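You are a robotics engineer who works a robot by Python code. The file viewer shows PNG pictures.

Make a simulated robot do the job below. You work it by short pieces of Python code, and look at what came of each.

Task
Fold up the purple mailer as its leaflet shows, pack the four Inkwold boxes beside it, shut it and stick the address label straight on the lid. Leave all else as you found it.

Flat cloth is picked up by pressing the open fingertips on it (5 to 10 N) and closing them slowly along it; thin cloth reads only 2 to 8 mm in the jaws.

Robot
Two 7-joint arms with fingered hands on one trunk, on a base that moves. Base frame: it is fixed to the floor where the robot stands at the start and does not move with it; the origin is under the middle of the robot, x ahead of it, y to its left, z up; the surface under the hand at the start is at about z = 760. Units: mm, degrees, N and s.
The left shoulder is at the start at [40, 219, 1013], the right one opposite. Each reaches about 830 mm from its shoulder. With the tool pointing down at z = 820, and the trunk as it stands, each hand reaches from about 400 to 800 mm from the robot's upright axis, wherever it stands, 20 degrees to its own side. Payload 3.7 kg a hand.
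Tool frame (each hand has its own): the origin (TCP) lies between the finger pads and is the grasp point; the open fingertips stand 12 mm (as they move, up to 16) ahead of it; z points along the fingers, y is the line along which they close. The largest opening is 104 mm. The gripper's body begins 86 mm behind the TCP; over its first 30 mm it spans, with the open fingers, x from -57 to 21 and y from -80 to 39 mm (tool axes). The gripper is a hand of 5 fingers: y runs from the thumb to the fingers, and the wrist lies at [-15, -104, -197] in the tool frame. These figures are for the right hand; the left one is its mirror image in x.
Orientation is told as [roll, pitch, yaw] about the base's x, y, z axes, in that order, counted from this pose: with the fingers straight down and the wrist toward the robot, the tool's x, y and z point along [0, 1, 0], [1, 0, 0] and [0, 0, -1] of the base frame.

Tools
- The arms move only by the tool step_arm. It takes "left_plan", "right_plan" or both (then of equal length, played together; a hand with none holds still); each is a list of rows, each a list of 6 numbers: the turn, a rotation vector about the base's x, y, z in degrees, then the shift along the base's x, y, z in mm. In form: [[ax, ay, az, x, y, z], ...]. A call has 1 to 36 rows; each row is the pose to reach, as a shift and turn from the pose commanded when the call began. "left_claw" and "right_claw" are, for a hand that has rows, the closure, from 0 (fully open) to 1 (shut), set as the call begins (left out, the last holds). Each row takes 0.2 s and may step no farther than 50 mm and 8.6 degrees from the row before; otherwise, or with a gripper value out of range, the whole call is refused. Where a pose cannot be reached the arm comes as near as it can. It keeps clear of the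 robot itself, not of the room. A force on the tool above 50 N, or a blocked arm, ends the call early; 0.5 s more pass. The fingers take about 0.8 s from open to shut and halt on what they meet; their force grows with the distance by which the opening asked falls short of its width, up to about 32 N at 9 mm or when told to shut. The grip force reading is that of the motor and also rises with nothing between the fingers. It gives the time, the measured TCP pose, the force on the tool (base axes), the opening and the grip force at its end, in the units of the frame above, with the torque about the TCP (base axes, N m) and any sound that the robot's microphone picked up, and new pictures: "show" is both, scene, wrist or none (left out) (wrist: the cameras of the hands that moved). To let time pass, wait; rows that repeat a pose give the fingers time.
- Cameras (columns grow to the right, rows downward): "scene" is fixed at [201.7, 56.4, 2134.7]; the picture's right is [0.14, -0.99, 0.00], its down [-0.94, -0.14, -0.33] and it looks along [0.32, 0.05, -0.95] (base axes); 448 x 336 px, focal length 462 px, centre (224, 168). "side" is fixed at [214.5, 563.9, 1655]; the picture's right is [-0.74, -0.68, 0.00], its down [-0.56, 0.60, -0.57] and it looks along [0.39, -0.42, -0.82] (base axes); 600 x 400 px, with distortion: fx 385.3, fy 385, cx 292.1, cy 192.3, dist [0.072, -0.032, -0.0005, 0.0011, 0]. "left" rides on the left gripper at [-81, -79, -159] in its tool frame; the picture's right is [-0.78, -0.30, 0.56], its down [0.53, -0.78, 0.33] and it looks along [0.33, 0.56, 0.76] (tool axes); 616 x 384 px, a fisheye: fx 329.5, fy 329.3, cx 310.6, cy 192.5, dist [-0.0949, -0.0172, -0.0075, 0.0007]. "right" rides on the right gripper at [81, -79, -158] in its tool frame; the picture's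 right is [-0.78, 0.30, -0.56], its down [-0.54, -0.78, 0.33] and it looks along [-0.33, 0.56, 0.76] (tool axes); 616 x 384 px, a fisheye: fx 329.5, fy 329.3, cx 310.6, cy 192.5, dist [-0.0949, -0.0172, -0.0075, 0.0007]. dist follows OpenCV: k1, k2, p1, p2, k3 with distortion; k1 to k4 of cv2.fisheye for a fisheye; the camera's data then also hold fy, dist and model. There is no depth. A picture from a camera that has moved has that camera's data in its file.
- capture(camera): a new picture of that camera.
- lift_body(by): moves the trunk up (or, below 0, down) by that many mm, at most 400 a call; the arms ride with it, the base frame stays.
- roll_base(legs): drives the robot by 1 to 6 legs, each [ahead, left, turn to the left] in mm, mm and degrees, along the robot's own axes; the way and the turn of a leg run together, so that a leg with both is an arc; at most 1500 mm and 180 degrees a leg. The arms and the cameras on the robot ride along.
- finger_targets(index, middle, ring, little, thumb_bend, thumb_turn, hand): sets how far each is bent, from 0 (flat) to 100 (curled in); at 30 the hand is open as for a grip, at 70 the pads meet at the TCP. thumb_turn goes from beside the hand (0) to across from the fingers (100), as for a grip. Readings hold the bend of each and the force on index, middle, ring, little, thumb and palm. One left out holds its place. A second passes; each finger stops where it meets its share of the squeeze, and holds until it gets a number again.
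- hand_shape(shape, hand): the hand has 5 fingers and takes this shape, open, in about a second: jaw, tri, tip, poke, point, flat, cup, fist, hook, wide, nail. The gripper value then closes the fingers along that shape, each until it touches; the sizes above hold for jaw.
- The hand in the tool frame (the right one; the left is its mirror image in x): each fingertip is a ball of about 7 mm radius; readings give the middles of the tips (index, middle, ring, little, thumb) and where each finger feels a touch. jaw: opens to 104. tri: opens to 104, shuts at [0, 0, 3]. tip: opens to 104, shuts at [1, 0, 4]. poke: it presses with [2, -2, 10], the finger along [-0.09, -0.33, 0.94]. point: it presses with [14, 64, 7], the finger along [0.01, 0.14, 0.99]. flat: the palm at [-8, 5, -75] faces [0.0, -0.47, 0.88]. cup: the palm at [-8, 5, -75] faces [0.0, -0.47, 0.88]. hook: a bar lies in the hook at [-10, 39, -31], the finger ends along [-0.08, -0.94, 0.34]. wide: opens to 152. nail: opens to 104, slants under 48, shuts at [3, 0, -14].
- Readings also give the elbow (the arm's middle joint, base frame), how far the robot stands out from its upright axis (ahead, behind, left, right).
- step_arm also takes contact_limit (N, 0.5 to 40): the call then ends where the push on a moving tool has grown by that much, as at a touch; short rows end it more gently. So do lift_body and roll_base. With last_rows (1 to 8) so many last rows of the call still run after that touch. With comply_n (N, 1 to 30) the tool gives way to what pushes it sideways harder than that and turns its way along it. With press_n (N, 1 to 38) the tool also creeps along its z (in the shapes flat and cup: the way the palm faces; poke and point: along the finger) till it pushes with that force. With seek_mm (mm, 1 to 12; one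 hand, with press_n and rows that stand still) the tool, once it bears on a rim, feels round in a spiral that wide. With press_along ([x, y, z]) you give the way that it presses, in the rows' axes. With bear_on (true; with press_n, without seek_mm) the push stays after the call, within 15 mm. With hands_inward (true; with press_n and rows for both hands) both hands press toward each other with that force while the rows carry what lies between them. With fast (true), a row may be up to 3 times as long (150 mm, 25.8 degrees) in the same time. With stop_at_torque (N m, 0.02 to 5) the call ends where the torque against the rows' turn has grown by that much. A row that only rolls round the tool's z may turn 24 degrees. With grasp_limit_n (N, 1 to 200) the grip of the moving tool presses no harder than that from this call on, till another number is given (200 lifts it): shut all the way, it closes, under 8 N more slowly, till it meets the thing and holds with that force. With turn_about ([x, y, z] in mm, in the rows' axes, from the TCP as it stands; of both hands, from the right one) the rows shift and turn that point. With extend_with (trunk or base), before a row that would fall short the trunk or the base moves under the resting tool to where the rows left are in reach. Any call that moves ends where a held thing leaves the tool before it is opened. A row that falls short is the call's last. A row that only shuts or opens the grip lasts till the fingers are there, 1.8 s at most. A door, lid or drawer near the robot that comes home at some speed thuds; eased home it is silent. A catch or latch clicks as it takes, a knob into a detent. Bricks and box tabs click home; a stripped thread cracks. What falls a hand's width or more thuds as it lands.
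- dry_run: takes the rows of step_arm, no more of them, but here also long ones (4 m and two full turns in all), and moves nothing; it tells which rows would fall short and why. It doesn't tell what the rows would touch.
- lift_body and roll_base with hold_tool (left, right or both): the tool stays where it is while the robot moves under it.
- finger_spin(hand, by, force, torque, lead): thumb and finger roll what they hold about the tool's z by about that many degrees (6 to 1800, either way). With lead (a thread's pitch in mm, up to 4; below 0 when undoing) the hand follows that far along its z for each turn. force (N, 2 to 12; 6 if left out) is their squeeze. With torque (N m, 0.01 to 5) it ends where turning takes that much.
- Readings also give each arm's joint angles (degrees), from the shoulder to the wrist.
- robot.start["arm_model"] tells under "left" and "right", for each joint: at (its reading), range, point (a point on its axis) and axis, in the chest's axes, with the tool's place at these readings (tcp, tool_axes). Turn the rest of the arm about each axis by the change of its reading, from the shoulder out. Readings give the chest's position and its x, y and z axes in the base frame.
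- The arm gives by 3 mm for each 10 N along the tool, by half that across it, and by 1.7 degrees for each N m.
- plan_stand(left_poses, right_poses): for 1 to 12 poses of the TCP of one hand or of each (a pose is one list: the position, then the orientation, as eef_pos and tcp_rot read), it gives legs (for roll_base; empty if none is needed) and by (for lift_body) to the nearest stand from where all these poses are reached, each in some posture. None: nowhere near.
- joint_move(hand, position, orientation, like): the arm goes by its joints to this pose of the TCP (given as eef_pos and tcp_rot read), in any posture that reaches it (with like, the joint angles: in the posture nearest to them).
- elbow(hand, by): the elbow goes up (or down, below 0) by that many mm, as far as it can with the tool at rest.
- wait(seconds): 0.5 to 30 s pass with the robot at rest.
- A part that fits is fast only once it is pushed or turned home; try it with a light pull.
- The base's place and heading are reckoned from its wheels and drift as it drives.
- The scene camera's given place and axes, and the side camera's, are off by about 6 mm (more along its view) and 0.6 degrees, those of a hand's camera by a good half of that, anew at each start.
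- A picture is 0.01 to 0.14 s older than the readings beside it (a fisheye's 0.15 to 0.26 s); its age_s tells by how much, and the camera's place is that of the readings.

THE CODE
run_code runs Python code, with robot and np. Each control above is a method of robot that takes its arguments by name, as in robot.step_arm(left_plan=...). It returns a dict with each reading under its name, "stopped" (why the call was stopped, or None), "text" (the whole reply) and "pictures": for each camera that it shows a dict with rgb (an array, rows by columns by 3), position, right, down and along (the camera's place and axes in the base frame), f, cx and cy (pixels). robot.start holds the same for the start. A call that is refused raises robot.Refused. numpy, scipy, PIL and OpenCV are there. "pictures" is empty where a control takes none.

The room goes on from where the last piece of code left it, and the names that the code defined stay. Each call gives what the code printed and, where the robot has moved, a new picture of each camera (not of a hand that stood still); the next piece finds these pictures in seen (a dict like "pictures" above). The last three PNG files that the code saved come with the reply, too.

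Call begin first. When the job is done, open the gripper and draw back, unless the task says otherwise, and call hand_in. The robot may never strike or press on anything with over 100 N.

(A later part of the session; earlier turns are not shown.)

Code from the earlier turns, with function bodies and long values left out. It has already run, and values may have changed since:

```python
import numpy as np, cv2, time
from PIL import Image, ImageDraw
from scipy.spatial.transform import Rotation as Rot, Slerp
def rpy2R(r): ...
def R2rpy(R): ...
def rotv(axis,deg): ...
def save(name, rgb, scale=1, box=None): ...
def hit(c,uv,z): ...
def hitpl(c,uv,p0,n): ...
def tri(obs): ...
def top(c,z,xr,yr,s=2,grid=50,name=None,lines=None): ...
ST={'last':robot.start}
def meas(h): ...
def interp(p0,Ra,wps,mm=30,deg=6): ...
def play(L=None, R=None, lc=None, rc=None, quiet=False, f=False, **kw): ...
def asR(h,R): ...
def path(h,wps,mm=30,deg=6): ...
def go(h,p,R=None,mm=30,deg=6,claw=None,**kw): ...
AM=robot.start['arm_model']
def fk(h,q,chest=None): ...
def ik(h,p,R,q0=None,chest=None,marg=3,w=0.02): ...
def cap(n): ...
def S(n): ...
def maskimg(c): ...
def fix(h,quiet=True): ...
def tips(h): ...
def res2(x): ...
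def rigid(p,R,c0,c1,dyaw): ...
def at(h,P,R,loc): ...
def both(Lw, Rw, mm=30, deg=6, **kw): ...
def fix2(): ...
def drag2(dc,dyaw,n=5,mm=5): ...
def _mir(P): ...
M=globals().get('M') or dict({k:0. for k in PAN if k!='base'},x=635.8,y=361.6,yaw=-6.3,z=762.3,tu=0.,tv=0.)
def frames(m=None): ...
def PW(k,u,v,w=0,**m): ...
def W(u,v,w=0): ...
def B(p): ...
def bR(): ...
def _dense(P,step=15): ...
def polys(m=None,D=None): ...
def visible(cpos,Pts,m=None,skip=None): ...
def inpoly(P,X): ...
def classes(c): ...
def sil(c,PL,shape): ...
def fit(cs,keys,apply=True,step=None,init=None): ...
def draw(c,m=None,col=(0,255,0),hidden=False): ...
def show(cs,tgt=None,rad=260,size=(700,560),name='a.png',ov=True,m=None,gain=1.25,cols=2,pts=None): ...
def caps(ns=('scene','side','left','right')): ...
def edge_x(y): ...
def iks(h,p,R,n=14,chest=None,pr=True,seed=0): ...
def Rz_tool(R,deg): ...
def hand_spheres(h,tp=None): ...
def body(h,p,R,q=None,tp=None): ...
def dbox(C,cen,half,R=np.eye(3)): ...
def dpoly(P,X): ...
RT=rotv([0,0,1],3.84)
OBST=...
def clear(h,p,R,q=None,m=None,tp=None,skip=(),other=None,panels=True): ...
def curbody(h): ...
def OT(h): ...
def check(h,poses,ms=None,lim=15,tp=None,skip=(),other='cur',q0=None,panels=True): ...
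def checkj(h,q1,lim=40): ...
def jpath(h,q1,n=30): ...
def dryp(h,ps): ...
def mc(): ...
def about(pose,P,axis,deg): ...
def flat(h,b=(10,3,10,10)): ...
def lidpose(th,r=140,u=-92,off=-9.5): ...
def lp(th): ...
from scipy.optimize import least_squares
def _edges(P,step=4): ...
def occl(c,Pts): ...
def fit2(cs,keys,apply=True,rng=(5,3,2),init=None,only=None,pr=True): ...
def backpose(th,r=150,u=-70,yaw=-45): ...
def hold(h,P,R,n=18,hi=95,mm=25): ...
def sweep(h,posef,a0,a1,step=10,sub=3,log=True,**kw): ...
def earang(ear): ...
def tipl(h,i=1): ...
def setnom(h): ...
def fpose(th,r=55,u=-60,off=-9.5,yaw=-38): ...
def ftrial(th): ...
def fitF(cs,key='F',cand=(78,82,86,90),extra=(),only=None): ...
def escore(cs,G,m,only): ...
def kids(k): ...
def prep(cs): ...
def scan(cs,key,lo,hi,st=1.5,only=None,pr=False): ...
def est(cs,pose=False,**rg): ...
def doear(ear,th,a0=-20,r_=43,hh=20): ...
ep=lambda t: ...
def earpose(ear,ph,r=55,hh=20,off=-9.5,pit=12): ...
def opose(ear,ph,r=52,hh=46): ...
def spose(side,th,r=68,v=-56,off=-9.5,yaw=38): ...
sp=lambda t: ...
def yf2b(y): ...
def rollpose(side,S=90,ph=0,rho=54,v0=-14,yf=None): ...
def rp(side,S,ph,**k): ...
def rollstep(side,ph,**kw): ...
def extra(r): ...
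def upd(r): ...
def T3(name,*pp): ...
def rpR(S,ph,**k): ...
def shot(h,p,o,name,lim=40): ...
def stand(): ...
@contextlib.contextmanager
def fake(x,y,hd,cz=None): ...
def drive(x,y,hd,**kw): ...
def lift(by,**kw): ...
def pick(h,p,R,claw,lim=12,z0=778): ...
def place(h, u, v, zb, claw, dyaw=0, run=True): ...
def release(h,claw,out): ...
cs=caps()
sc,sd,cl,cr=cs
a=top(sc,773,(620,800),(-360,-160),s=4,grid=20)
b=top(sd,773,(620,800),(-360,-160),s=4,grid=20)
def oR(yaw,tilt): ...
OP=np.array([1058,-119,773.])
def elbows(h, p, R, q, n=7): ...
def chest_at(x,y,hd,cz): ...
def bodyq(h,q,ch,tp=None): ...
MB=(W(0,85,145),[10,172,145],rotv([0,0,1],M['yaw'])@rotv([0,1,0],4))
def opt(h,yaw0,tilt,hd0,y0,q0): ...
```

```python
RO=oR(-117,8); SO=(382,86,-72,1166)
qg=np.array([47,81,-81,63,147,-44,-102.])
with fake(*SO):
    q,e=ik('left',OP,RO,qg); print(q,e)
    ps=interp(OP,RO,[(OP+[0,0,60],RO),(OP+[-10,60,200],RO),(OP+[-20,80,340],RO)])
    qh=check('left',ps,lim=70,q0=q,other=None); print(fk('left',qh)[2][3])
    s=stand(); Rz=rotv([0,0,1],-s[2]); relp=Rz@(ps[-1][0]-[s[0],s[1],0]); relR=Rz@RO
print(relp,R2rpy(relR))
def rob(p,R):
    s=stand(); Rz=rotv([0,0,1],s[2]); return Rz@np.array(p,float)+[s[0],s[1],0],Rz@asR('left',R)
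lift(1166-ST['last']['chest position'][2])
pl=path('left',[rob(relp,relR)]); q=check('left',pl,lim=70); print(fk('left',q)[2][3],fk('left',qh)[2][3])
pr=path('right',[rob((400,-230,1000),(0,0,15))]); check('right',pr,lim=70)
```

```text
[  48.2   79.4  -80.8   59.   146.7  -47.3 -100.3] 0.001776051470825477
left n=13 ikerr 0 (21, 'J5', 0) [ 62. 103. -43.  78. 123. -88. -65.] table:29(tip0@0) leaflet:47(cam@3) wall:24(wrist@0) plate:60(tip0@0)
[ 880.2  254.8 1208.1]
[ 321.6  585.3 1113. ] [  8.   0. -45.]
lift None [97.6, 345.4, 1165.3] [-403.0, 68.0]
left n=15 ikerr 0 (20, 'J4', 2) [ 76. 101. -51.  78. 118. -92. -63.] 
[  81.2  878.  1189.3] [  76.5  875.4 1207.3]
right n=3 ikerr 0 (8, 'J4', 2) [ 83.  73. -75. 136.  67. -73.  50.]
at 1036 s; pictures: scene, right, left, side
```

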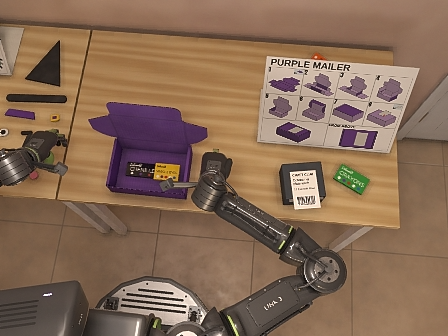

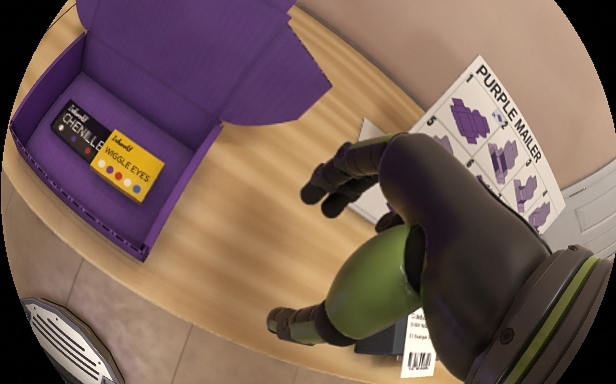

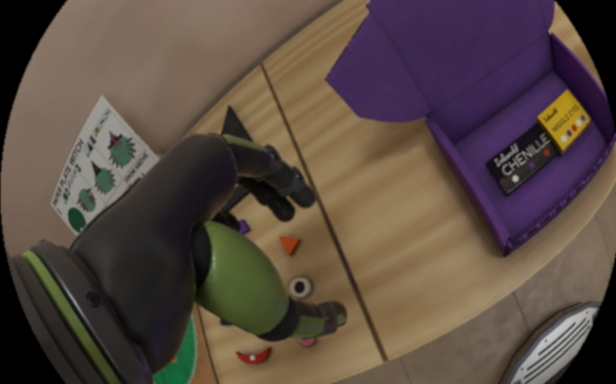

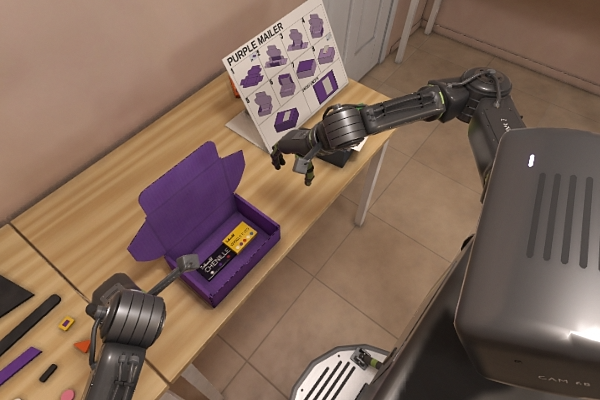

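```python
pr=path('right',[rob((430,-230,1020),(0,0,10))])
r=play(L=pl,R=pr,lc=0.15,f=True); print(r['left_elbow'])
for st in [(170,220,1),(240,86,1),(240,86,-20),(240,86,-40),(240,86,-55),(240,86,-72),(310,86,-72),(382,86,-72)]:
    with fake(*st):
        print(st,meas('left')[0],meas('right')[0]); 
        for h in ('left','right'): check(h,[meas(h)],lim=100,other=None)
```

```text
t=1039.9 stop=None
  L p=[ 401.3  941.8 1113. ] rpy=[  8.   -0.4 -43.9] F=[ 0.5 -0.2 -0.4] w=91.4 g=0.0
    ff=[0. 0. 0. 0. 0. 0.] bend=[36. 36. 95. 96. 35. 98.] q=[ 71.3 101.6 -48.   78.1 119.9 -90.8 -63.4]
  R p=[ 528.   128.8 1021.3] rpy=[-0.1 -0.4 11.4] F=[ 0.3 -0.3  0.3] w=68.2 g=0.0
    ff=[0.1 0.1 0.  0.  0.1 0. ] bend=[ 45.  44.  95.  96.  43. 100.] q=[ 85.2  68.3 -72.3 130.1  67.9 -78.   52.4]
  >> left joints allow a turn about the tool's z of: [20.0, -260.0]
  >> right joints allow a turn about the tool's z of: [120.0, -210.0]
[76.6, 876.7, 1193.2]
(170, 220, 1) [ 481.4  811.3 1113. ] [ 602.5   -2.5 1021.3]
left n=1 ikerr 0 (24, 'J6', 0) [ 71. 101. -48.  77. 120. -91. -64.] 
right n=1 ikerr 0 (14, 'J4', 0) [ 85.  68. -72. 130.  67. -78.  53.] 
(240, 86, 1) [ 551.4  677.3 1113. ] [ 672.5 -136.5 1021.3]
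left n=1 ikerr 0 (24, 'J6', 0) [ 71. 101. -48.  77. 120. -91. -64.] 
right n=1 ikerr 0 (14, 'J4', 0) [ 85.  68. -72. 130.  67. -78.  53.] 
(240, 86, -20) [ 742.7  526.5 1113. ] [ 564.  -276.7 1021.3]
left n=1 ikerr 0 (24, 'J6', 0) [ 71. 101. -48.  77. 120. -91. -64.] tuck:80(tip0@0)
right n=1 ikerr 0 (14, 'J4', 0) [ 85.  68. -72. 130.  67. -78.  53.] 
(240, 86, -40) [ 863.  328. 1113.] [ 420.4 -365.7 1021.3]
left n=1 ikerr 0 (24, 'J6', 0) [ 71. 101. -48.  77. 120. -91. -64.] 
right n=1 ikerr 0 (14, 'J4', 0) [ 85.  68. -72. 130.  67. -78.  53.] 
(240, 86, -55) [ 904.4  158.5 1113. ] [ 297.3 -397.  1021.3]
left n=1 ikerr 0 (24, 'J6', 0) [ 71. 101. -48.  77. 120. -91. -64.] leaflet:90(tip1@0) tuck:91(fore@0)
right n=1 ikerr 0 (14, 'J4', 0) [ 85.  68. -72. 130.  67. -78.  53.] 
(240, 86, -72) [ 896.6  -38.9 1113. ] [ 153.6 -392.6 1021.3]
left n=1 ikerr 0 (24, 'J6', 0) [ 71. 101. -48.  77. 120. -91. -64.] leaflet:71(tip4@0) tuck:89(fore@0)
right n=1 ikerr 0 (14, 'J4', 0) [ 85.  68. -72. 130.  67. -78.  53.] 
(310, 86, -72) [ 966.6  -38.9 1113. ] [ 223.6 -392.6 1021.3]
left n=1 ikerr 0 (24, 'J6', 0) [ 71. 101. -48.  77. 120. -91. -64.] leaflet:71(tip0@0) tuck:96(upper@0)
right n=1 ikerr 0 (14, 'J4', 0) [ 85.  68. -72. 130.  67. -78.  53.] 
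(382, 86, -72) [1038.6  -38.9 1113. ] [ 295.6 -392.6 1021.3]
left n=1 ikerr 0 (24, 'J6', 0) [ 71. 101. -48.  77. 120. -91. -64.] wall:37(wrist@0)
right n=1 ikerr 0 (14, 'J4', 0) [ 85.  68. -72. 130.  67. -78.  53.]
at 1040 s; pictures: scene, right, left, side
```

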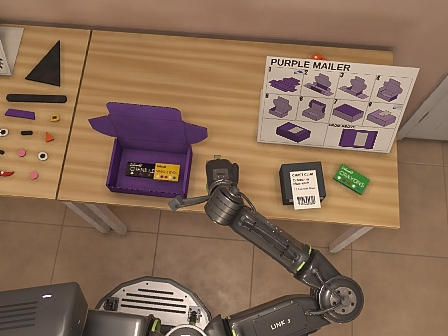

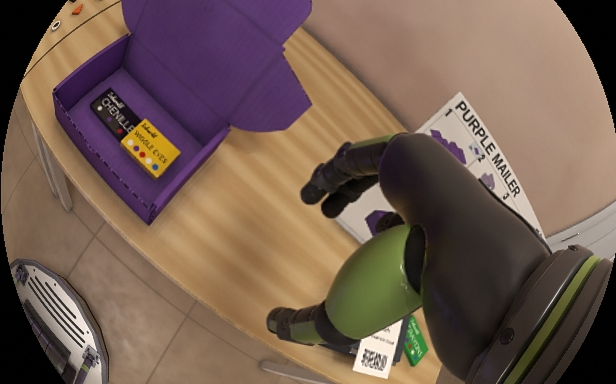

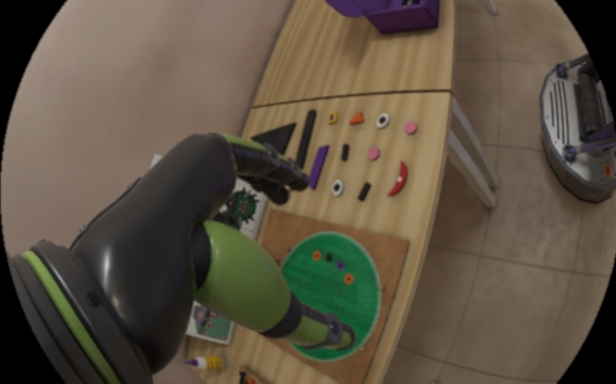

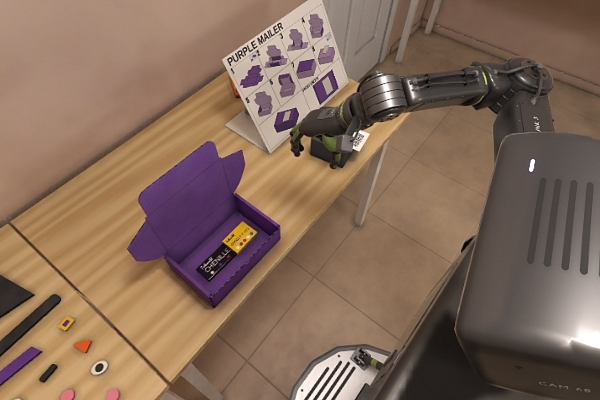

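```python
r=drive(240,86,-72)
if not r['stopped']: r=drive(330,86,-72)
print(r['stands out'])
cs=caps(); save('a.png',cs[0]['rgb'],2.5)
```

```text
t=1045.2 stop=None
  L p=[ 902.7  -41.1 1111.8] rpy=[   8.1   -0.3 -116.9] F=[0.4 0.  0.6] w=91.4 g=0.0
  R p=[ 160.4 -400.1 1021.5] rpy=[ -0.2  -0.3 -61.6] F=[0.2 0.8 0.8] w=68.2 g=0.1
[242.5  80.2 -71.7] [243.2, 76.6, 1163.8]
t=1046.8 stop=None
  L p=[ 992.4  -35.5 1111.5] rpy=[   7.9   -0.3 -116.9] F=[-0.1 -0.9 -0.1] w=91.4 g=0.0
  R p=[ 250.3 -394.3 1021.2] rpy=[ -0.3  -0.2 -61.6] F=[ 0.1 -0.4 -0.1] w=68.2 g=0.0
[328.4  86.  -71.6] [333.1, 84.0, 1163.5]
[500.0, 343.0, 714.0, 572.0]
at 1047 s; pictures: scene, right, left, side, a.png
```

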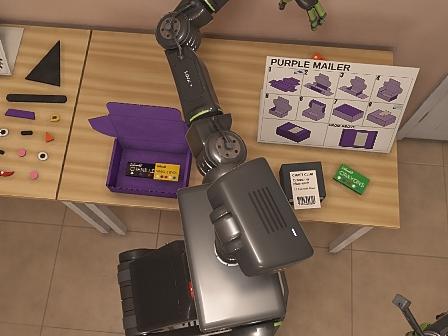

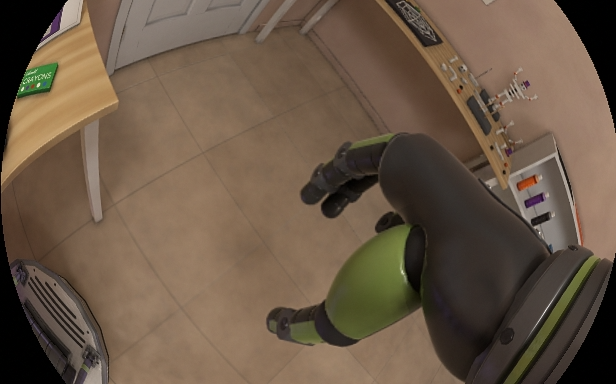

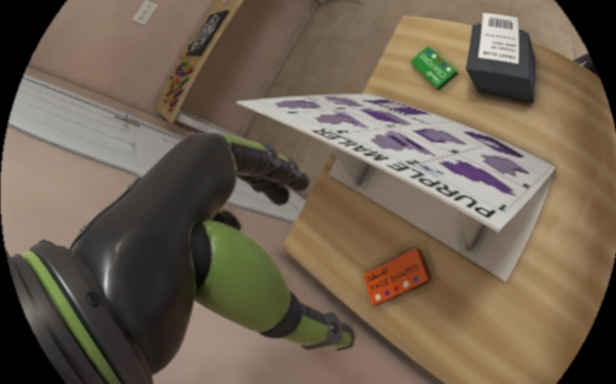

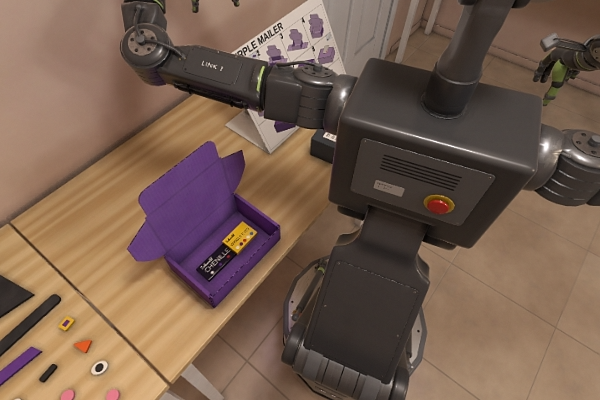

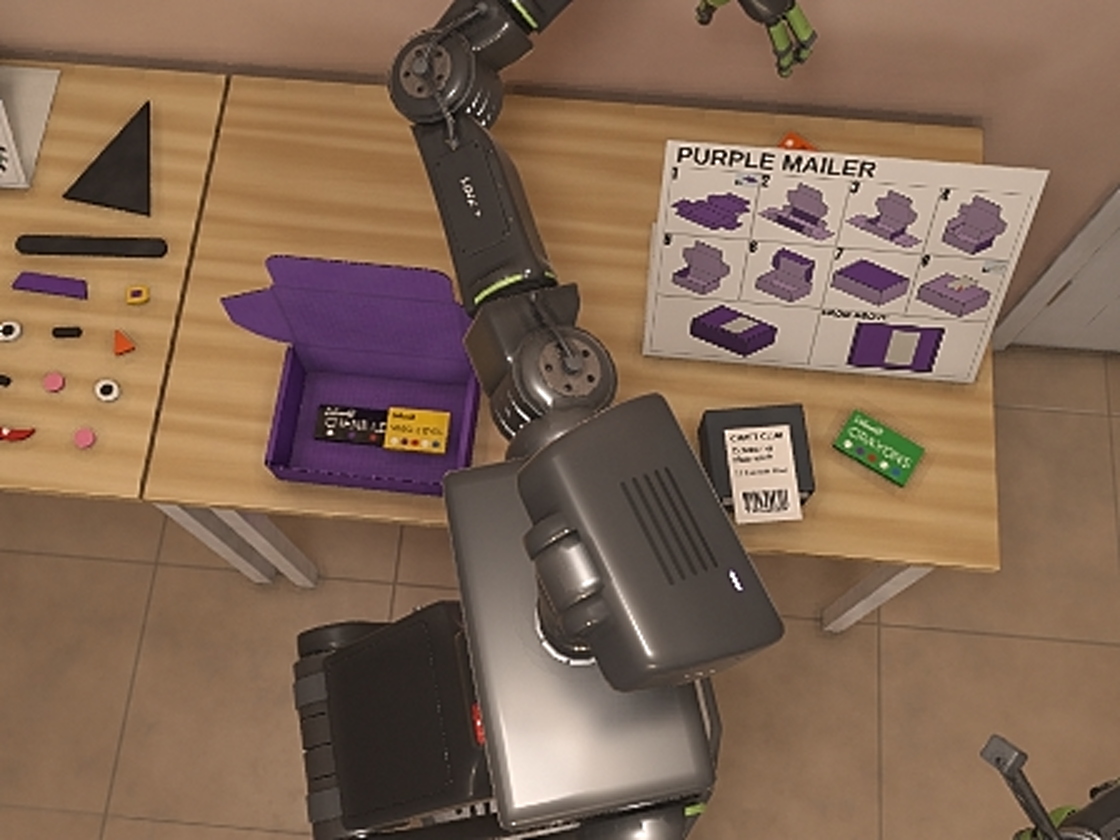

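```python
sc,sd,cl,cr=cs
X,e=tri([(sc,(443/2.5,472/2.5)),(sd,(370,58))]); print('torso top corner',X,e)
print('bottom',hitpl(sd,(329,200),X,[0,1,0]))
print('link',tri([(sc,(440/2.5,601/2.5)),(sd,(333,246))]))
print('TL',tri([(sc,(267,56.3)),(sd,(222,59.3)),(cl,(498,232))]), 'BL',hit(cl,(556,169),762),'plate',hit(cl,(508,282),763),'TR',tri([(sc,(419.5,68)),(cl,(236,102))]))
top(cl,773,(900,1200),(-240,100),s=3.5,grid=20,name='a.png')
top(cl,773,(620,800),(-360,-160),s=4,grid=20,name='b.png')
```

```text
torso top corner [ 422.3  178.2 1342.7] [3. 3.]
bottom [453.7 178.2 985.7]
link (array([399.1, 220.9, 908.9]), array([1.2, 1.2]))
TL (array([ 922. ,   41.2, 1022.3]), array([4.2, 1.9, 5.8])) BL [769.4  32.9 762. ] plate [957.8  40.7 763. ] TR (array([ 934.5, -369.4, 1030.6]), array([1.6, 1.6]))
at 1047 s; pictures: a.png, b.png
```

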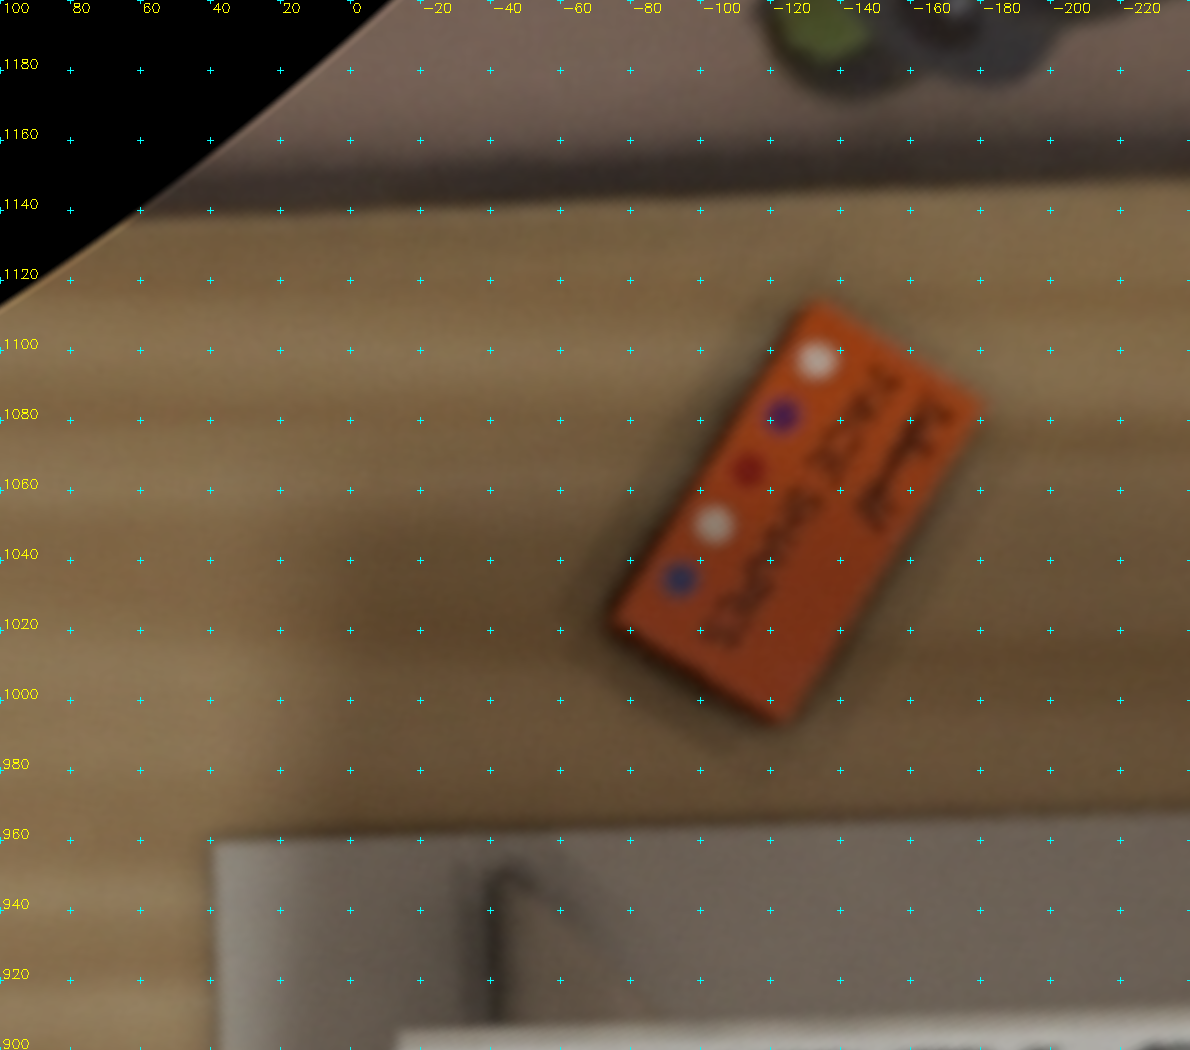

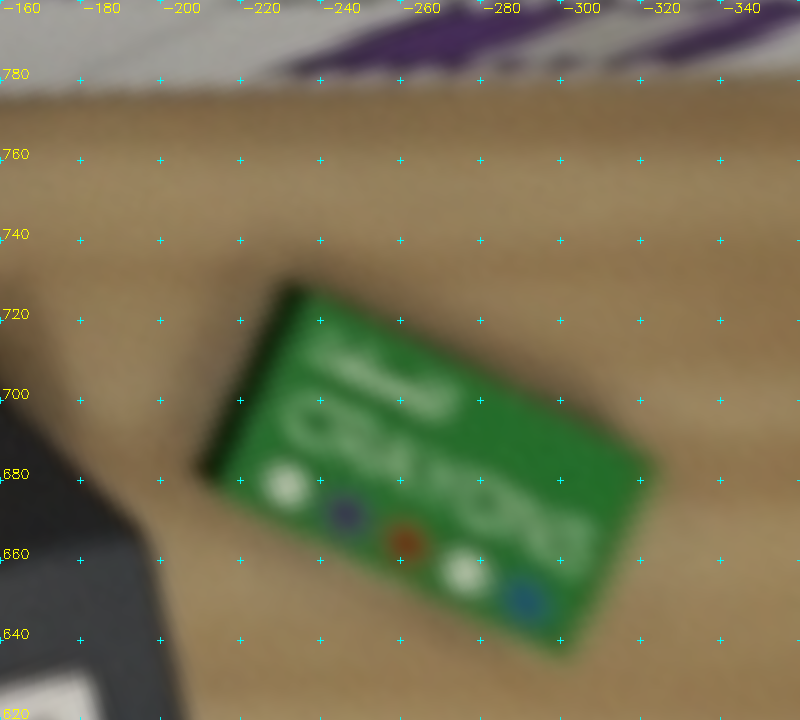

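```python
OBST['leaflet']=([856,-180,893.5],[7,224,156],RT@rotv([0,1,0],29.7))
OBST['wall']=(np.array([500.5,475.6,1000])+RT@[725,0,0],[100,3000,1000],RT)
OP=np.array([1053.5,-129.4,773.]); RO=oR(-116,9)
r=drive(378,76,-72)
ps=path('left',[(OP+[-15,90,340],RO),(OP+[-10,60,200],RO),(OP+[0,0,60],RO),(OP,RO)]); q=check('left',ps,lim=70); print(fk('left',q)[2][3])
```

```text
t=1048.7 stop=None
  L p=[1036.9  -49.3 1114.1] rpy=[   8.2   -0.2 -117.3] F=[0.6 0.7 0.2] w=91.4 g=0.1
  R p=[ 292.5 -404.1 1020.8] rpy=[ -0.1  -0.3 -62. ] F=[-0.5 -0.3  0. ] w=68.2 g=0.0
[376.1  71.  -71.8] [379.8, 74.1, 1163.4]
left n=14 ikerr 0 (15, 'J5', 13) [  54.   82.  -88.   64.  149.  -43. -100.] table:-1(tip0@13) leaflet:36(fore@13) wall:26(wrist@11) plate:41(f0@13)
[ 911.5  150.4 1125.3]
at 1049 s; pictures: scene, right, left, side
```

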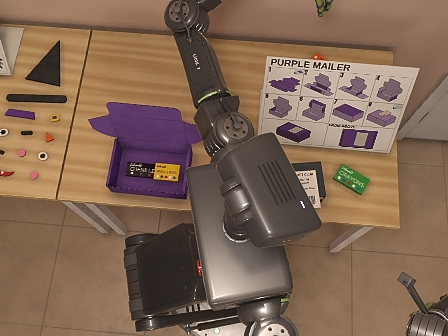

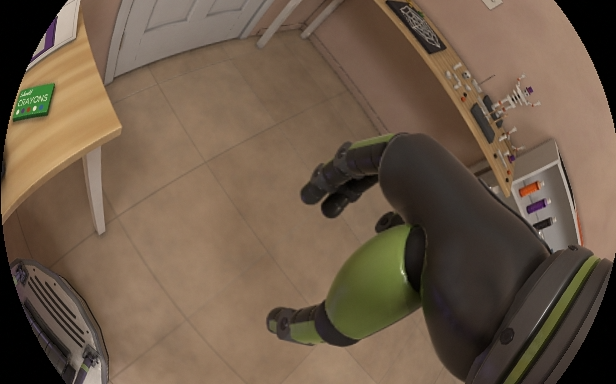

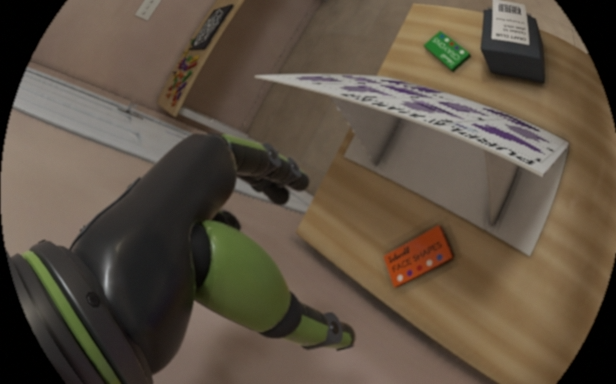

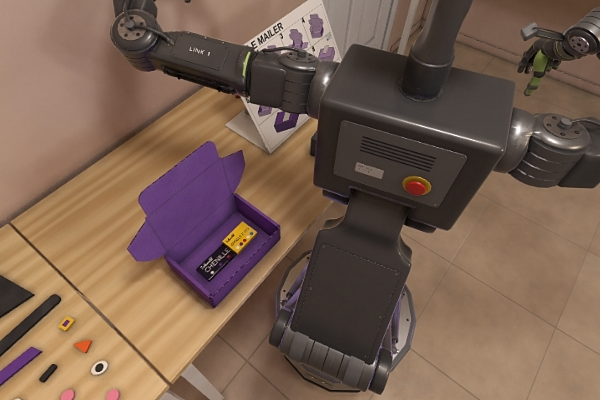

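```python
for d in ([-12,70,270],[-10,60,200],[-5,35,140]):
    ps=path('left',[(OP+d,RO)],mm=20); check('left',ps,lim=70)
    r=play(L=ps,f=True); print(r['left_elbow'],r['chest position'])
    c=clear('left',*meas('left'),r['left_joint angles']); print({k:round(v[0]) for k,v in c.items() if v[0]<90})
    if r['stopped'] or c['leaflet'][0]<35: break
q=check('left',path('left',[(OP+[0,0,60],RO),(OP,RO)]),lim=70); print(fk('left',q)[2][3])
robot.wait(seconds=.5); cl=cap('left'); top(cl,773,(900,1200),(-240,100),s=3.5,grid=20,name='a.png')
```

```text
left n=4 ikerr 0 (28, 'J6', 0) [ 70. 105. -62.  83. 124. -75. -69.] wall:32(wrist@0)
t=1049.9 stop=None
  L p=[1040.8  -60.6 1042. ] rpy=[   8.7    0.1 -116. ] F=[ 0.7  0.2 -0.5] w=91.4 g=0.0
    ff=[0.  0.1 0.1 0.  0.1 0. ] bend=[36. 36. 95. 96. 35. 98.] q=[ 69.4 105.2 -62.2  83.2 124.7 -75.5 -69. ]
  >> left joints allow a turn about the tool's z of: [50.0, -150.0]
[875.6, 257.0, 1194.9] [380.9, 73.8, 1162.9]
{'leaflet': 70, 'wall': 33}
left n=4 ikerr 0 (36, 'J5', 3) [ 68. 104. -73.  84. 128. -64. -75.] leaflet:64(f0@2) wall:32(wrist@3)
t=1051.8 stop=None
  L p=[1043.3  -72.1  973.6] rpy=[   8.8    0.  -116.1] F=[ 0.  -0.5 -0.3] w=91.4 g=0.1
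    ff=[0.  0.  0.  0.  0.  0.1] bend=[36. 36. 95. 96. 35. 98.] q=[ 67.4 104.1 -72.9  84.2 128.3 -64.  -75.1]
  >> left joints allow a turn about the tool's z of: [120.0, -40.0]
[882.9, 249.9, 1191.6] [380.9, 73.8, 1162.9]
{'leaflet': 67, 'wall': 31}
left n=4 ikerr 0 (33, 'J5', 3) [ 65.  98. -80.  80. 131. -56. -80.] leaflet:50(cam@3) wall:29(wrist@3)
t=1053.0 stop=None
  L p=[1049.   -97.9  912.4] rpy=[   8.7   -0.1 -115.9] F=[ 0.2 -0.5 -0.7] w=91.4 g=0.1
    ff=[0.  0.2 0.1 0.  0.1 0. ] bend=[36. 36. 95. 96. 35. 98.] q=[ 64.7  98.1 -79.4  80.3 131.1 -55.6 -80. ]
  >> left joints allow a turn about the tool's z of: [120.0, -40.0]
[894.8, 222.9, 1178.4] [381.2, 73.4, 1162.9]
{'leaflet': 51, 'wall': 27}
left n=5 ikerr 0 (16, 'J5', 4) [ 53.  82. -87.  64. 148. -43. -99.] table:-1(tip0@4) leaflet:37(fore@4) wall:26(wrist@2) plate:41(f0@4)
[ 912.7  151.7 1125.2]
at 1054 s; pictures: scene, left, side, a.png
```

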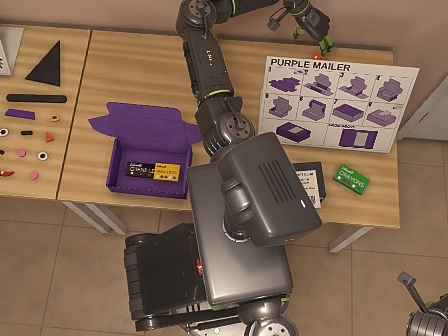

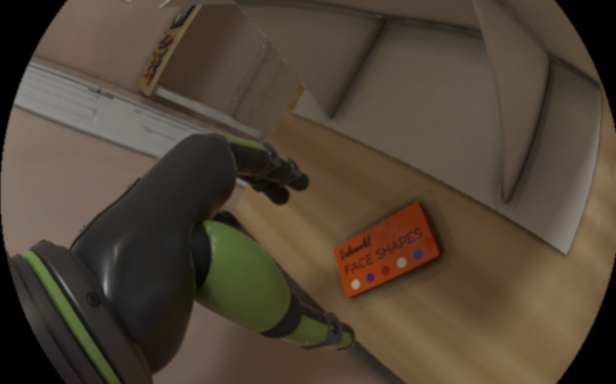

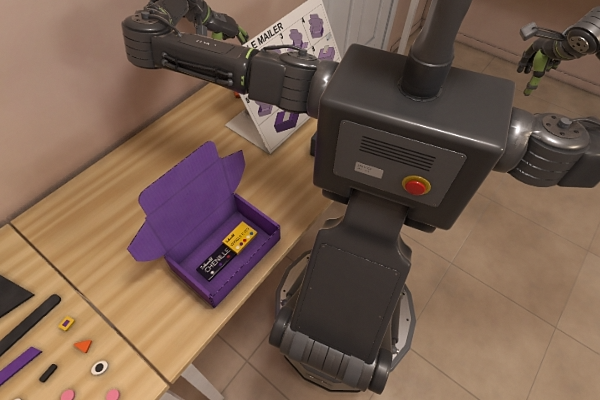

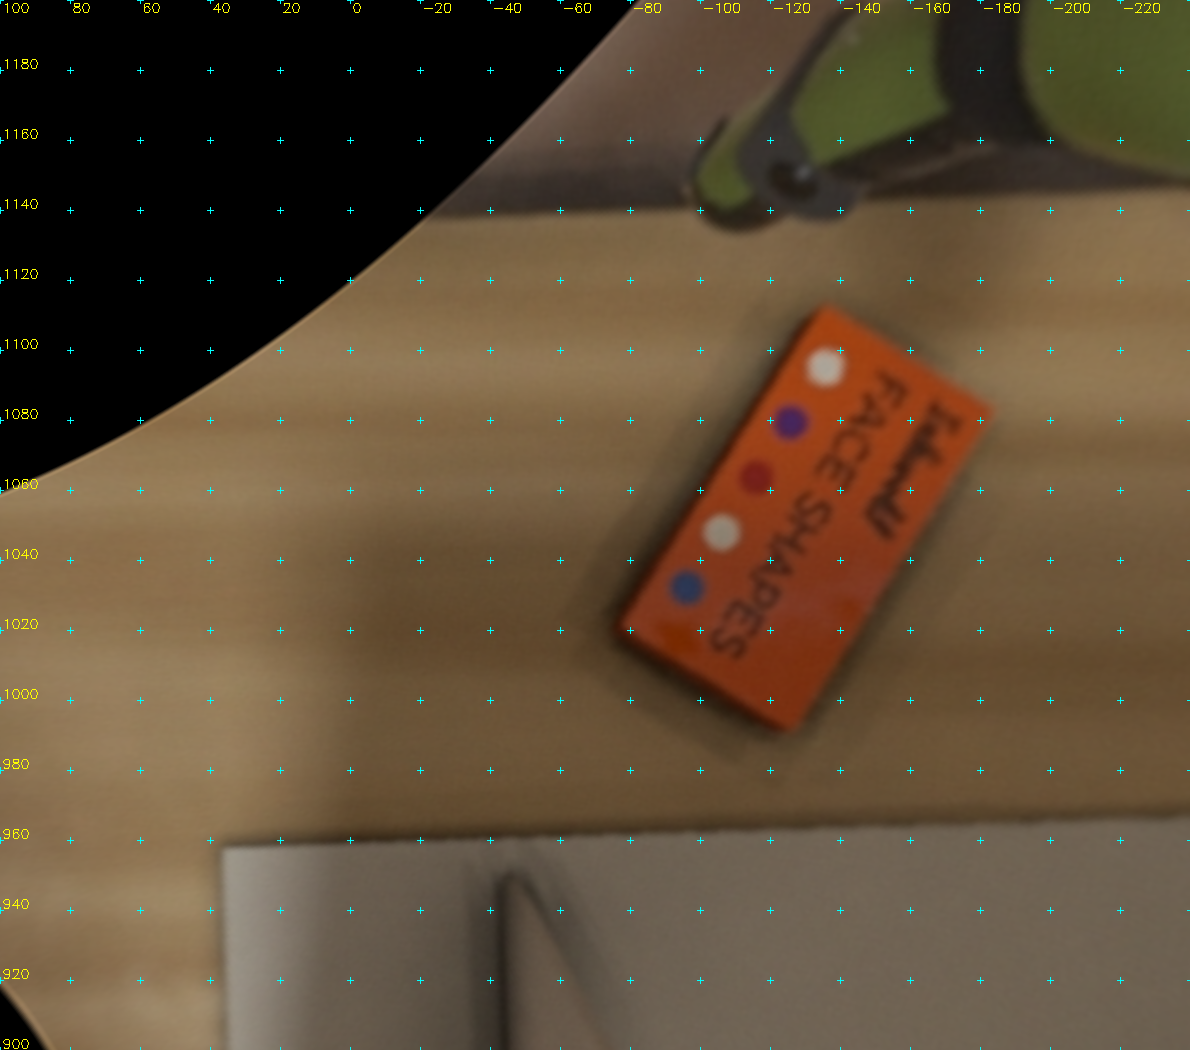

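```python
OP=np.array([1051.5,-131.2,773.])
for d in ([0,10,85],[0,0,35]):
    ps=path('left',[(OP+d,RO)],mm=15)
    r=play(L=ps,f=True,lc=0.22,contact_limit=5); print(r['left_elbow'])
    c=clear('left',*meas('left'),r['left_joint angles']); print({k:round(v[0]) for k,v in c.items() if v[0]<90})
    if r['stopped'] or c['leaflet'][0]<30: break
q=check('left',path('left',[(OP,RO)]),lim=70)
```

```text
t=1056.3 stop=None
  L p=[1051.8 -123.7  857.8] rpy=[   8.7    0.  -115.9] F=[ 0.4 -0.4  0.6] w=82.6 g=0.1
    ff=[0. 0. 0. 0. 0. 0.] bend=[39. 38. 95. 96. 38. 99.] q=[ 61.3  90.8 -83.4  74.1 135.1 -49.6 -85.3]
  >> left joints allow a turn about the tool's z of: [110.0, -30.0]
[905.5, 190.0, 1158.7]
{'table': 84, 'leaflet': 40, 'wall': 26}
t=1058.9 stop=None
  L p=[1050.9 -135.5  805.5] rpy=[   8.7   -0.1 -115.9] F=[ 0.6 -0.4 -0.6] w=82.6 g=0.1
    ff=[0.1 0.  0.1 0.1 0.  0. ] bend=[39. 38. 95. 96. 38. 99.] q=[ 56.4  85.1 -85.6  68.5 141.6 -44.8 -92.5]
  >> left joints allow a turn about the tool's z of: [110.0, -30.0]
[910.2, 164.6, 1139.4]
{'table': 32, 'leaflet': 48, 'wall': 28, 'plate': 51}
left n=2 ikerr 0 (16, 'J5', 1) [ 52.  82. -87.  65. 148. -42. -99.] table:-1(tip0@1) leaflet:36(fore@1) wall:28(wrist@0) plate:40(f0@1)
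at 1059 s; pictures: scene, left, side
```

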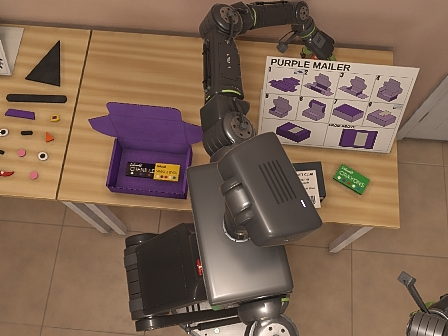

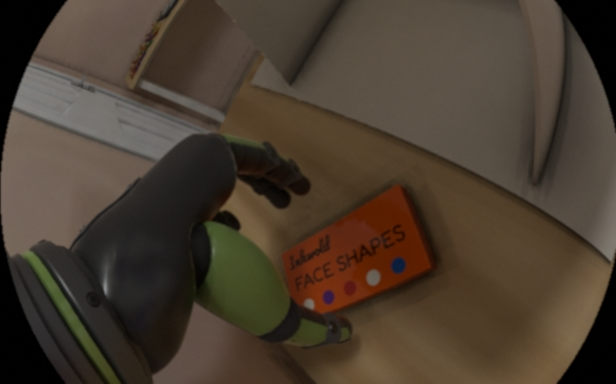

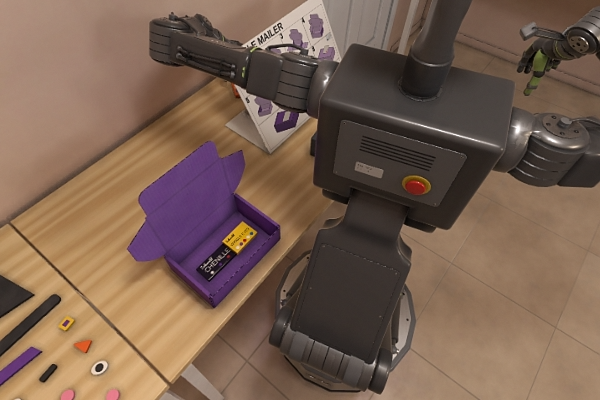

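```python
r=pick('left',(1051.5,-129.5),RO,0.22)
c=clear('left',*meas('left'),r['left_joint angles']); print({k:round(v[0]) for k,v in c.items() if v[0]<90})
```

```text
t=1062.2 stop=stopped in row 5 (left hand): the force on the tool changed by as much as was asked; the commanded pose now lies on the row's line, as far along as the tool got
  L p=[1050.7 -132.1  772. ] rpy=[   8.7   -0.2 -115.8] F=[ 0.  -0.3  1.8] w=82.4 g=0.1
  >> left joints allow a turn about the tool's z of: [100.0, -30.0]
  >> stopped in row 5 (left hand): the force on the tool changed by as much as was asked; the commanded pose now lies on the row's line, as far along as the tool got
touch z 772.0
t=1065.1 stop=None
  L p=[1051.9 -130.2  773.4] rpy=[   9.1    0.1 -116.4] F=[-0.3  0.2  0.8] w=51.2 g=11.6
    ff=[ 6.3  6.1  0.   0.  11.6  0. ] bend=[ 52.  51. 100. 100.  48. 100.] q=[ 51.6  82.4 -85.7  65.  147.4 -42.8 -99.3]
  >> left joints allow a turn about the tool's z of: [100.0, -30.0]
[[-8.9, 30.7, 3.1], [9.4, 31.5, 4.3], [25.7, -6.6, -63.8], [35.8, -8.5, -69.1], [0.6, -37.9, 3.2]] [[-9.0, 25.9, 5.5], [9.3, 26.5, 3.7], None, None, [-1.7, -31.8, 2.9]]
{'table': 1, 'leaflet': 39, 'wall': 27, 'plate': 46}
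at 1065 s; pictures: scene, left, side
```

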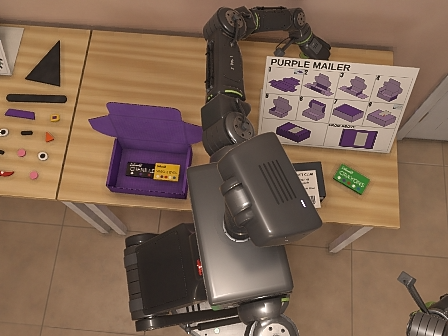

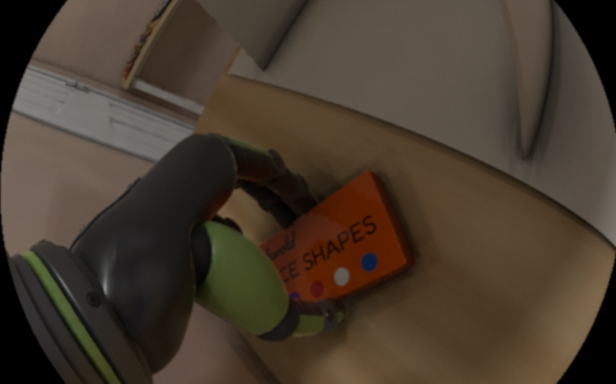

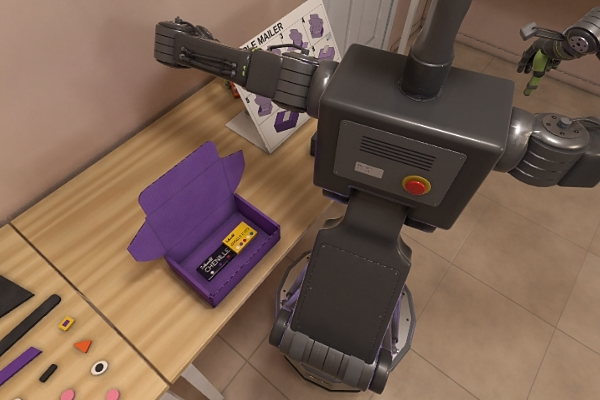

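```python
r=go('left',OP+[0,8,25],RO,mm=7,f=True); print(r['left_fingertips'],r['left_touch'])
r=upd(robot.wait(seconds=1)); print(r['left_fingertips'],r['left_touch'],r['left_gripper_width'])
ps=path('left',[(OP+[0,20,85],RO),(OP+[-5,45,140],RO),(OP+[-10,70,200],RO),(OP+[-12,90,345],RO)],mm=20); check('left',ps,lim=70)
```

```text
t=1066.3 stop=None
  L p=[1050.9 -124.5  797. ] rpy=[   9.2    0.2 -116.4] F=[-0.3 -0.7 -1. ] w=50.9 g=11.2
    ff=[ 5.8  6.   0.   0.1 11.8  0. ] bend=[ 52.  51. 100. 100.  48. 100.] q=[ 53.1  85.8 -84.6  68.7 144.2 -43.9 -95.8]
  >> left joints allow a turn about the tool's z of: [110.0, -30.0]
[[-8.9, 30.7, 3.1], [9.4, 31.5, 4.3], [25.1, -5.4, -65.8], [36.9, -4.7, -71.4], [0.6, -37.9, 3.2]] [[-7.6, 25.2, 3.8], [9.0, 26.6, 4.6], None, None, [0.3, -32.5, 3.2]]
[[-8.9, 30.7, 3.1], [9.4, 31.5, 4.3], [25.1, -5.4, -65.8], [36.9, -4.7, -71.4], [0.6, -37.9, 3.2]] [[-8.3, 24.6, 4.0], [8.9, 27.3, 4.2], None, None, [1.0, -31.7, 2.9]] 50.9
left n=20 ikerr 0 (22, 'J5', 0) [ 60. 106. -42.  79. 125. -86. -66.] table:41(tip0@0) leaflet:38(cam@4) wall:27(wrist@3) plate:64(tip0@0)
at 1067 s; pictures: scene, left, side
```

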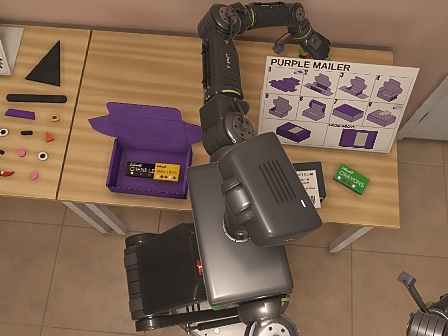

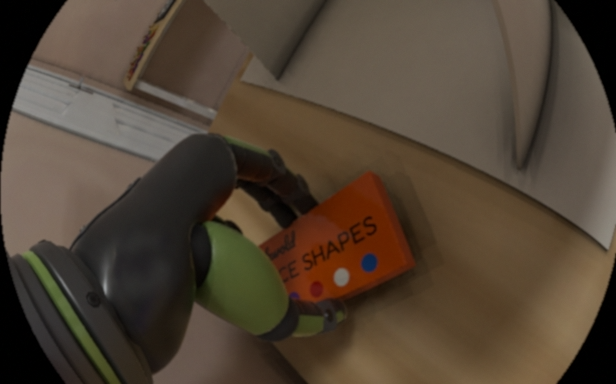

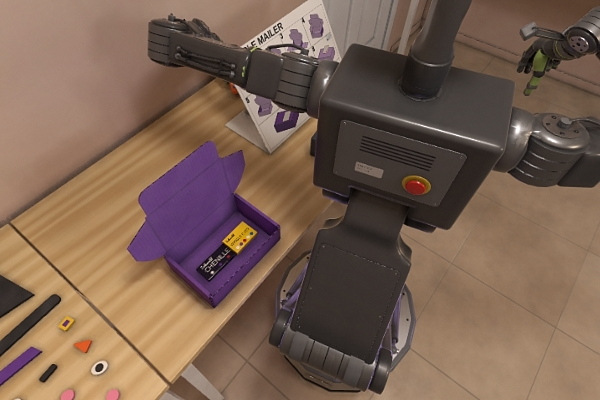

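```python
r=play(L=ps,f=True)
assert not r['stopped'] and r['left_gripper_width']>48
r=drive(200,60,-72); assert not r['stopped']
r=drive(200,60,-36); assert not r['stopped']
p,R=rob((520,250,1118),oR(0,9))
ps=path('left',[(p,R)]); check('left',ps,lim=70); r=play(L=ps,f=True)
```

```text
t=1071.7 stop=None
  L p=[1041.   -40.8 1118.2] rpy=[   9.2    0.1 -116.4] F=[ 0.1 -0.4  0.2] w=50.7 g=11.5
    ff=[ 5.8  5.9  0.   0.1 11.8  0. ] bend=[ 52.  51. 100. 100.  48. 100.] q=[ 65.  105.2 -45.4  79.2 123.1 -87.7 -65.3]
  >> left joints allow a turn about the tool's z of: [20.0, -260.0]
t=1073.8 stop=None
  L p=[ 862.   -50.8 1118.5] rpy=[   9.2    0.2 -116.5] F=[ 0.3 -0.9 -0.1] w=50.7 g=11.5
  R p=[ 114.2 -414.7 1020.6] rpy=[ -0.1  -0.4 -62.1] F=[-0.8 -0.7  0.3] w=68.2 g=0.1
[198.8  62.6 -72. ] [201.1, 62.5, 1167.8]
t=1076.2 stop=None
  L p=[ 806.8  350.8 1118.2] rpy=[  9.1   0.  -81.1] F=[ 0.2  0.7 -0.1] w=50.7 g=12.2
  R p=[ 409.2 -377.8 1020.3] rpy=[ -0.2  -0.3 -26.5] F=[ 0.3  0.  -0.1] w=68.2 g=0.1
[198.5  62.8 -36.4] [202.8, 61.3, 1167.6]
left n=14 ikerr 0 (8, 'J6', 13) [  82.   45.  -50.  106.   56. -107.   40.] tuck:49(fore@12)
t=1080.3 stop=None
  L p=[ 764.4  -44.2 1119.3] rpy=[  9.1   0.4 -36.2] F=[-0.5 -0.2  0.1] w=51.0 g=12.2
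    ff=[ 5.5  6.7  0.1  0.1 12.1  0.1] bend=[ 53.  52. 100. 100.  48. 100.] q=[  83.3   46.3  -52.5  106.7   57.9 -105.7   41.7]
  >> left joints allow a turn about the tool's z of: [130.0, -130.0]
at 1080 s; pictures: scene, right, left, side
```

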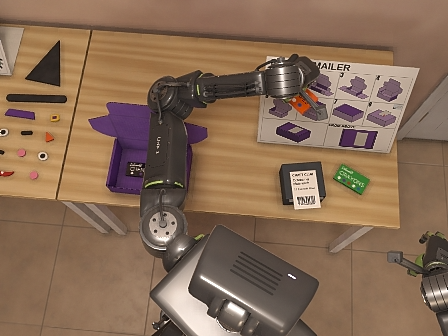

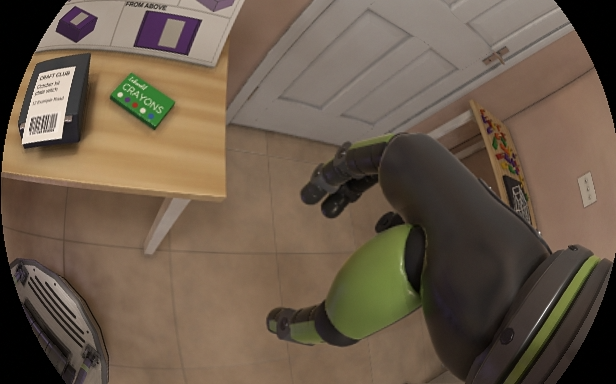

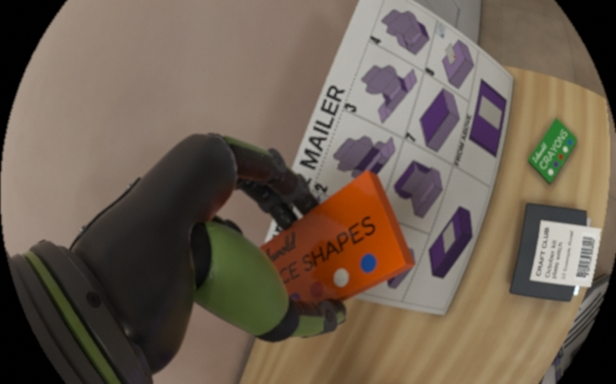

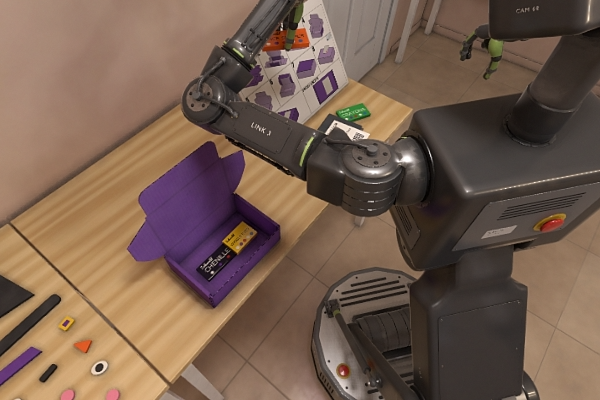

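```python
ok=True
for st in [(170,10,-36),(140,-40,-36),(140,-40,-25),(140,-40,-15),(140,-40,-5)]:
    with fake(*st):
        for h in ('left','right'):
            c=clear(h,*meas(h),ST['last'][h+'_joint angles']); d=min(v[0] for v in c.values()); print(st,h,round(d)); ok&=d>45
assert ok
r=drive(140,-40,-5); assert not r['stopped']
GP=np.array([682,-269,773.])
ps=path('right',[((650,-290,900),(0,0,-26))]); check('right',ps,lim=70); r=play(R=ps,rc=0.22,f=True)
robot.wait(seconds=.5); cr=cap('right'); top(cr,773,(600,800),(-360,-160),s=4,grid=20,name='a.png')
```

```text
(170, 10, -36) left 87
(170, 10, -36) right 283
(140, -40, -36) left 126
(140, -40, -36) right 306
(140, -40, -25) left 124
(140, -40, -25) right 263
(140, -40, -15) left 166
(140, -40, -15) right 250
(140, -40, -5) left 105
(140, -40, -5) right 206
t=1083.3 stop=None
  L p=[ 676.4  161.7 1118.6] rpy=[ 8.9  0.1 -4.5] F=[ 1.   1.  -0.4] w=51.0 g=11.7
  R p=[ 549.4 -309.6 1020.7] rpy=[ 0.  -0.4  5.3] F=[-0.4  0.4  0.4] w=68.2 g=0.0
[138.3 -44.4  -4.9] [144.9, -44.3, 1172.2]
right n=6 ikerr 0 (16, 'J4', 0) [ 72.  45. -81. 108.  40. -86.  84.] 
t=1085.4 stop=None
  R p=[ 650.2 -288.7  899.9] rpy=[  0.2   0.  -26. ] F=[-0.8 -0.4  1.1] w=82.5 g=0.1
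    ff=[0.  0.1 0.1 0.  0.  0. ] bend=[39. 39. 95. 96. 38. 98.] q=[ 72.   44.7 -80.7 108.   40.  -86.2  84.4]
  >> right joints allow a turn about the tool's z of: [110.0, -220.0]
at 1086 s; pictures: scene, right, left, side, a.png
```

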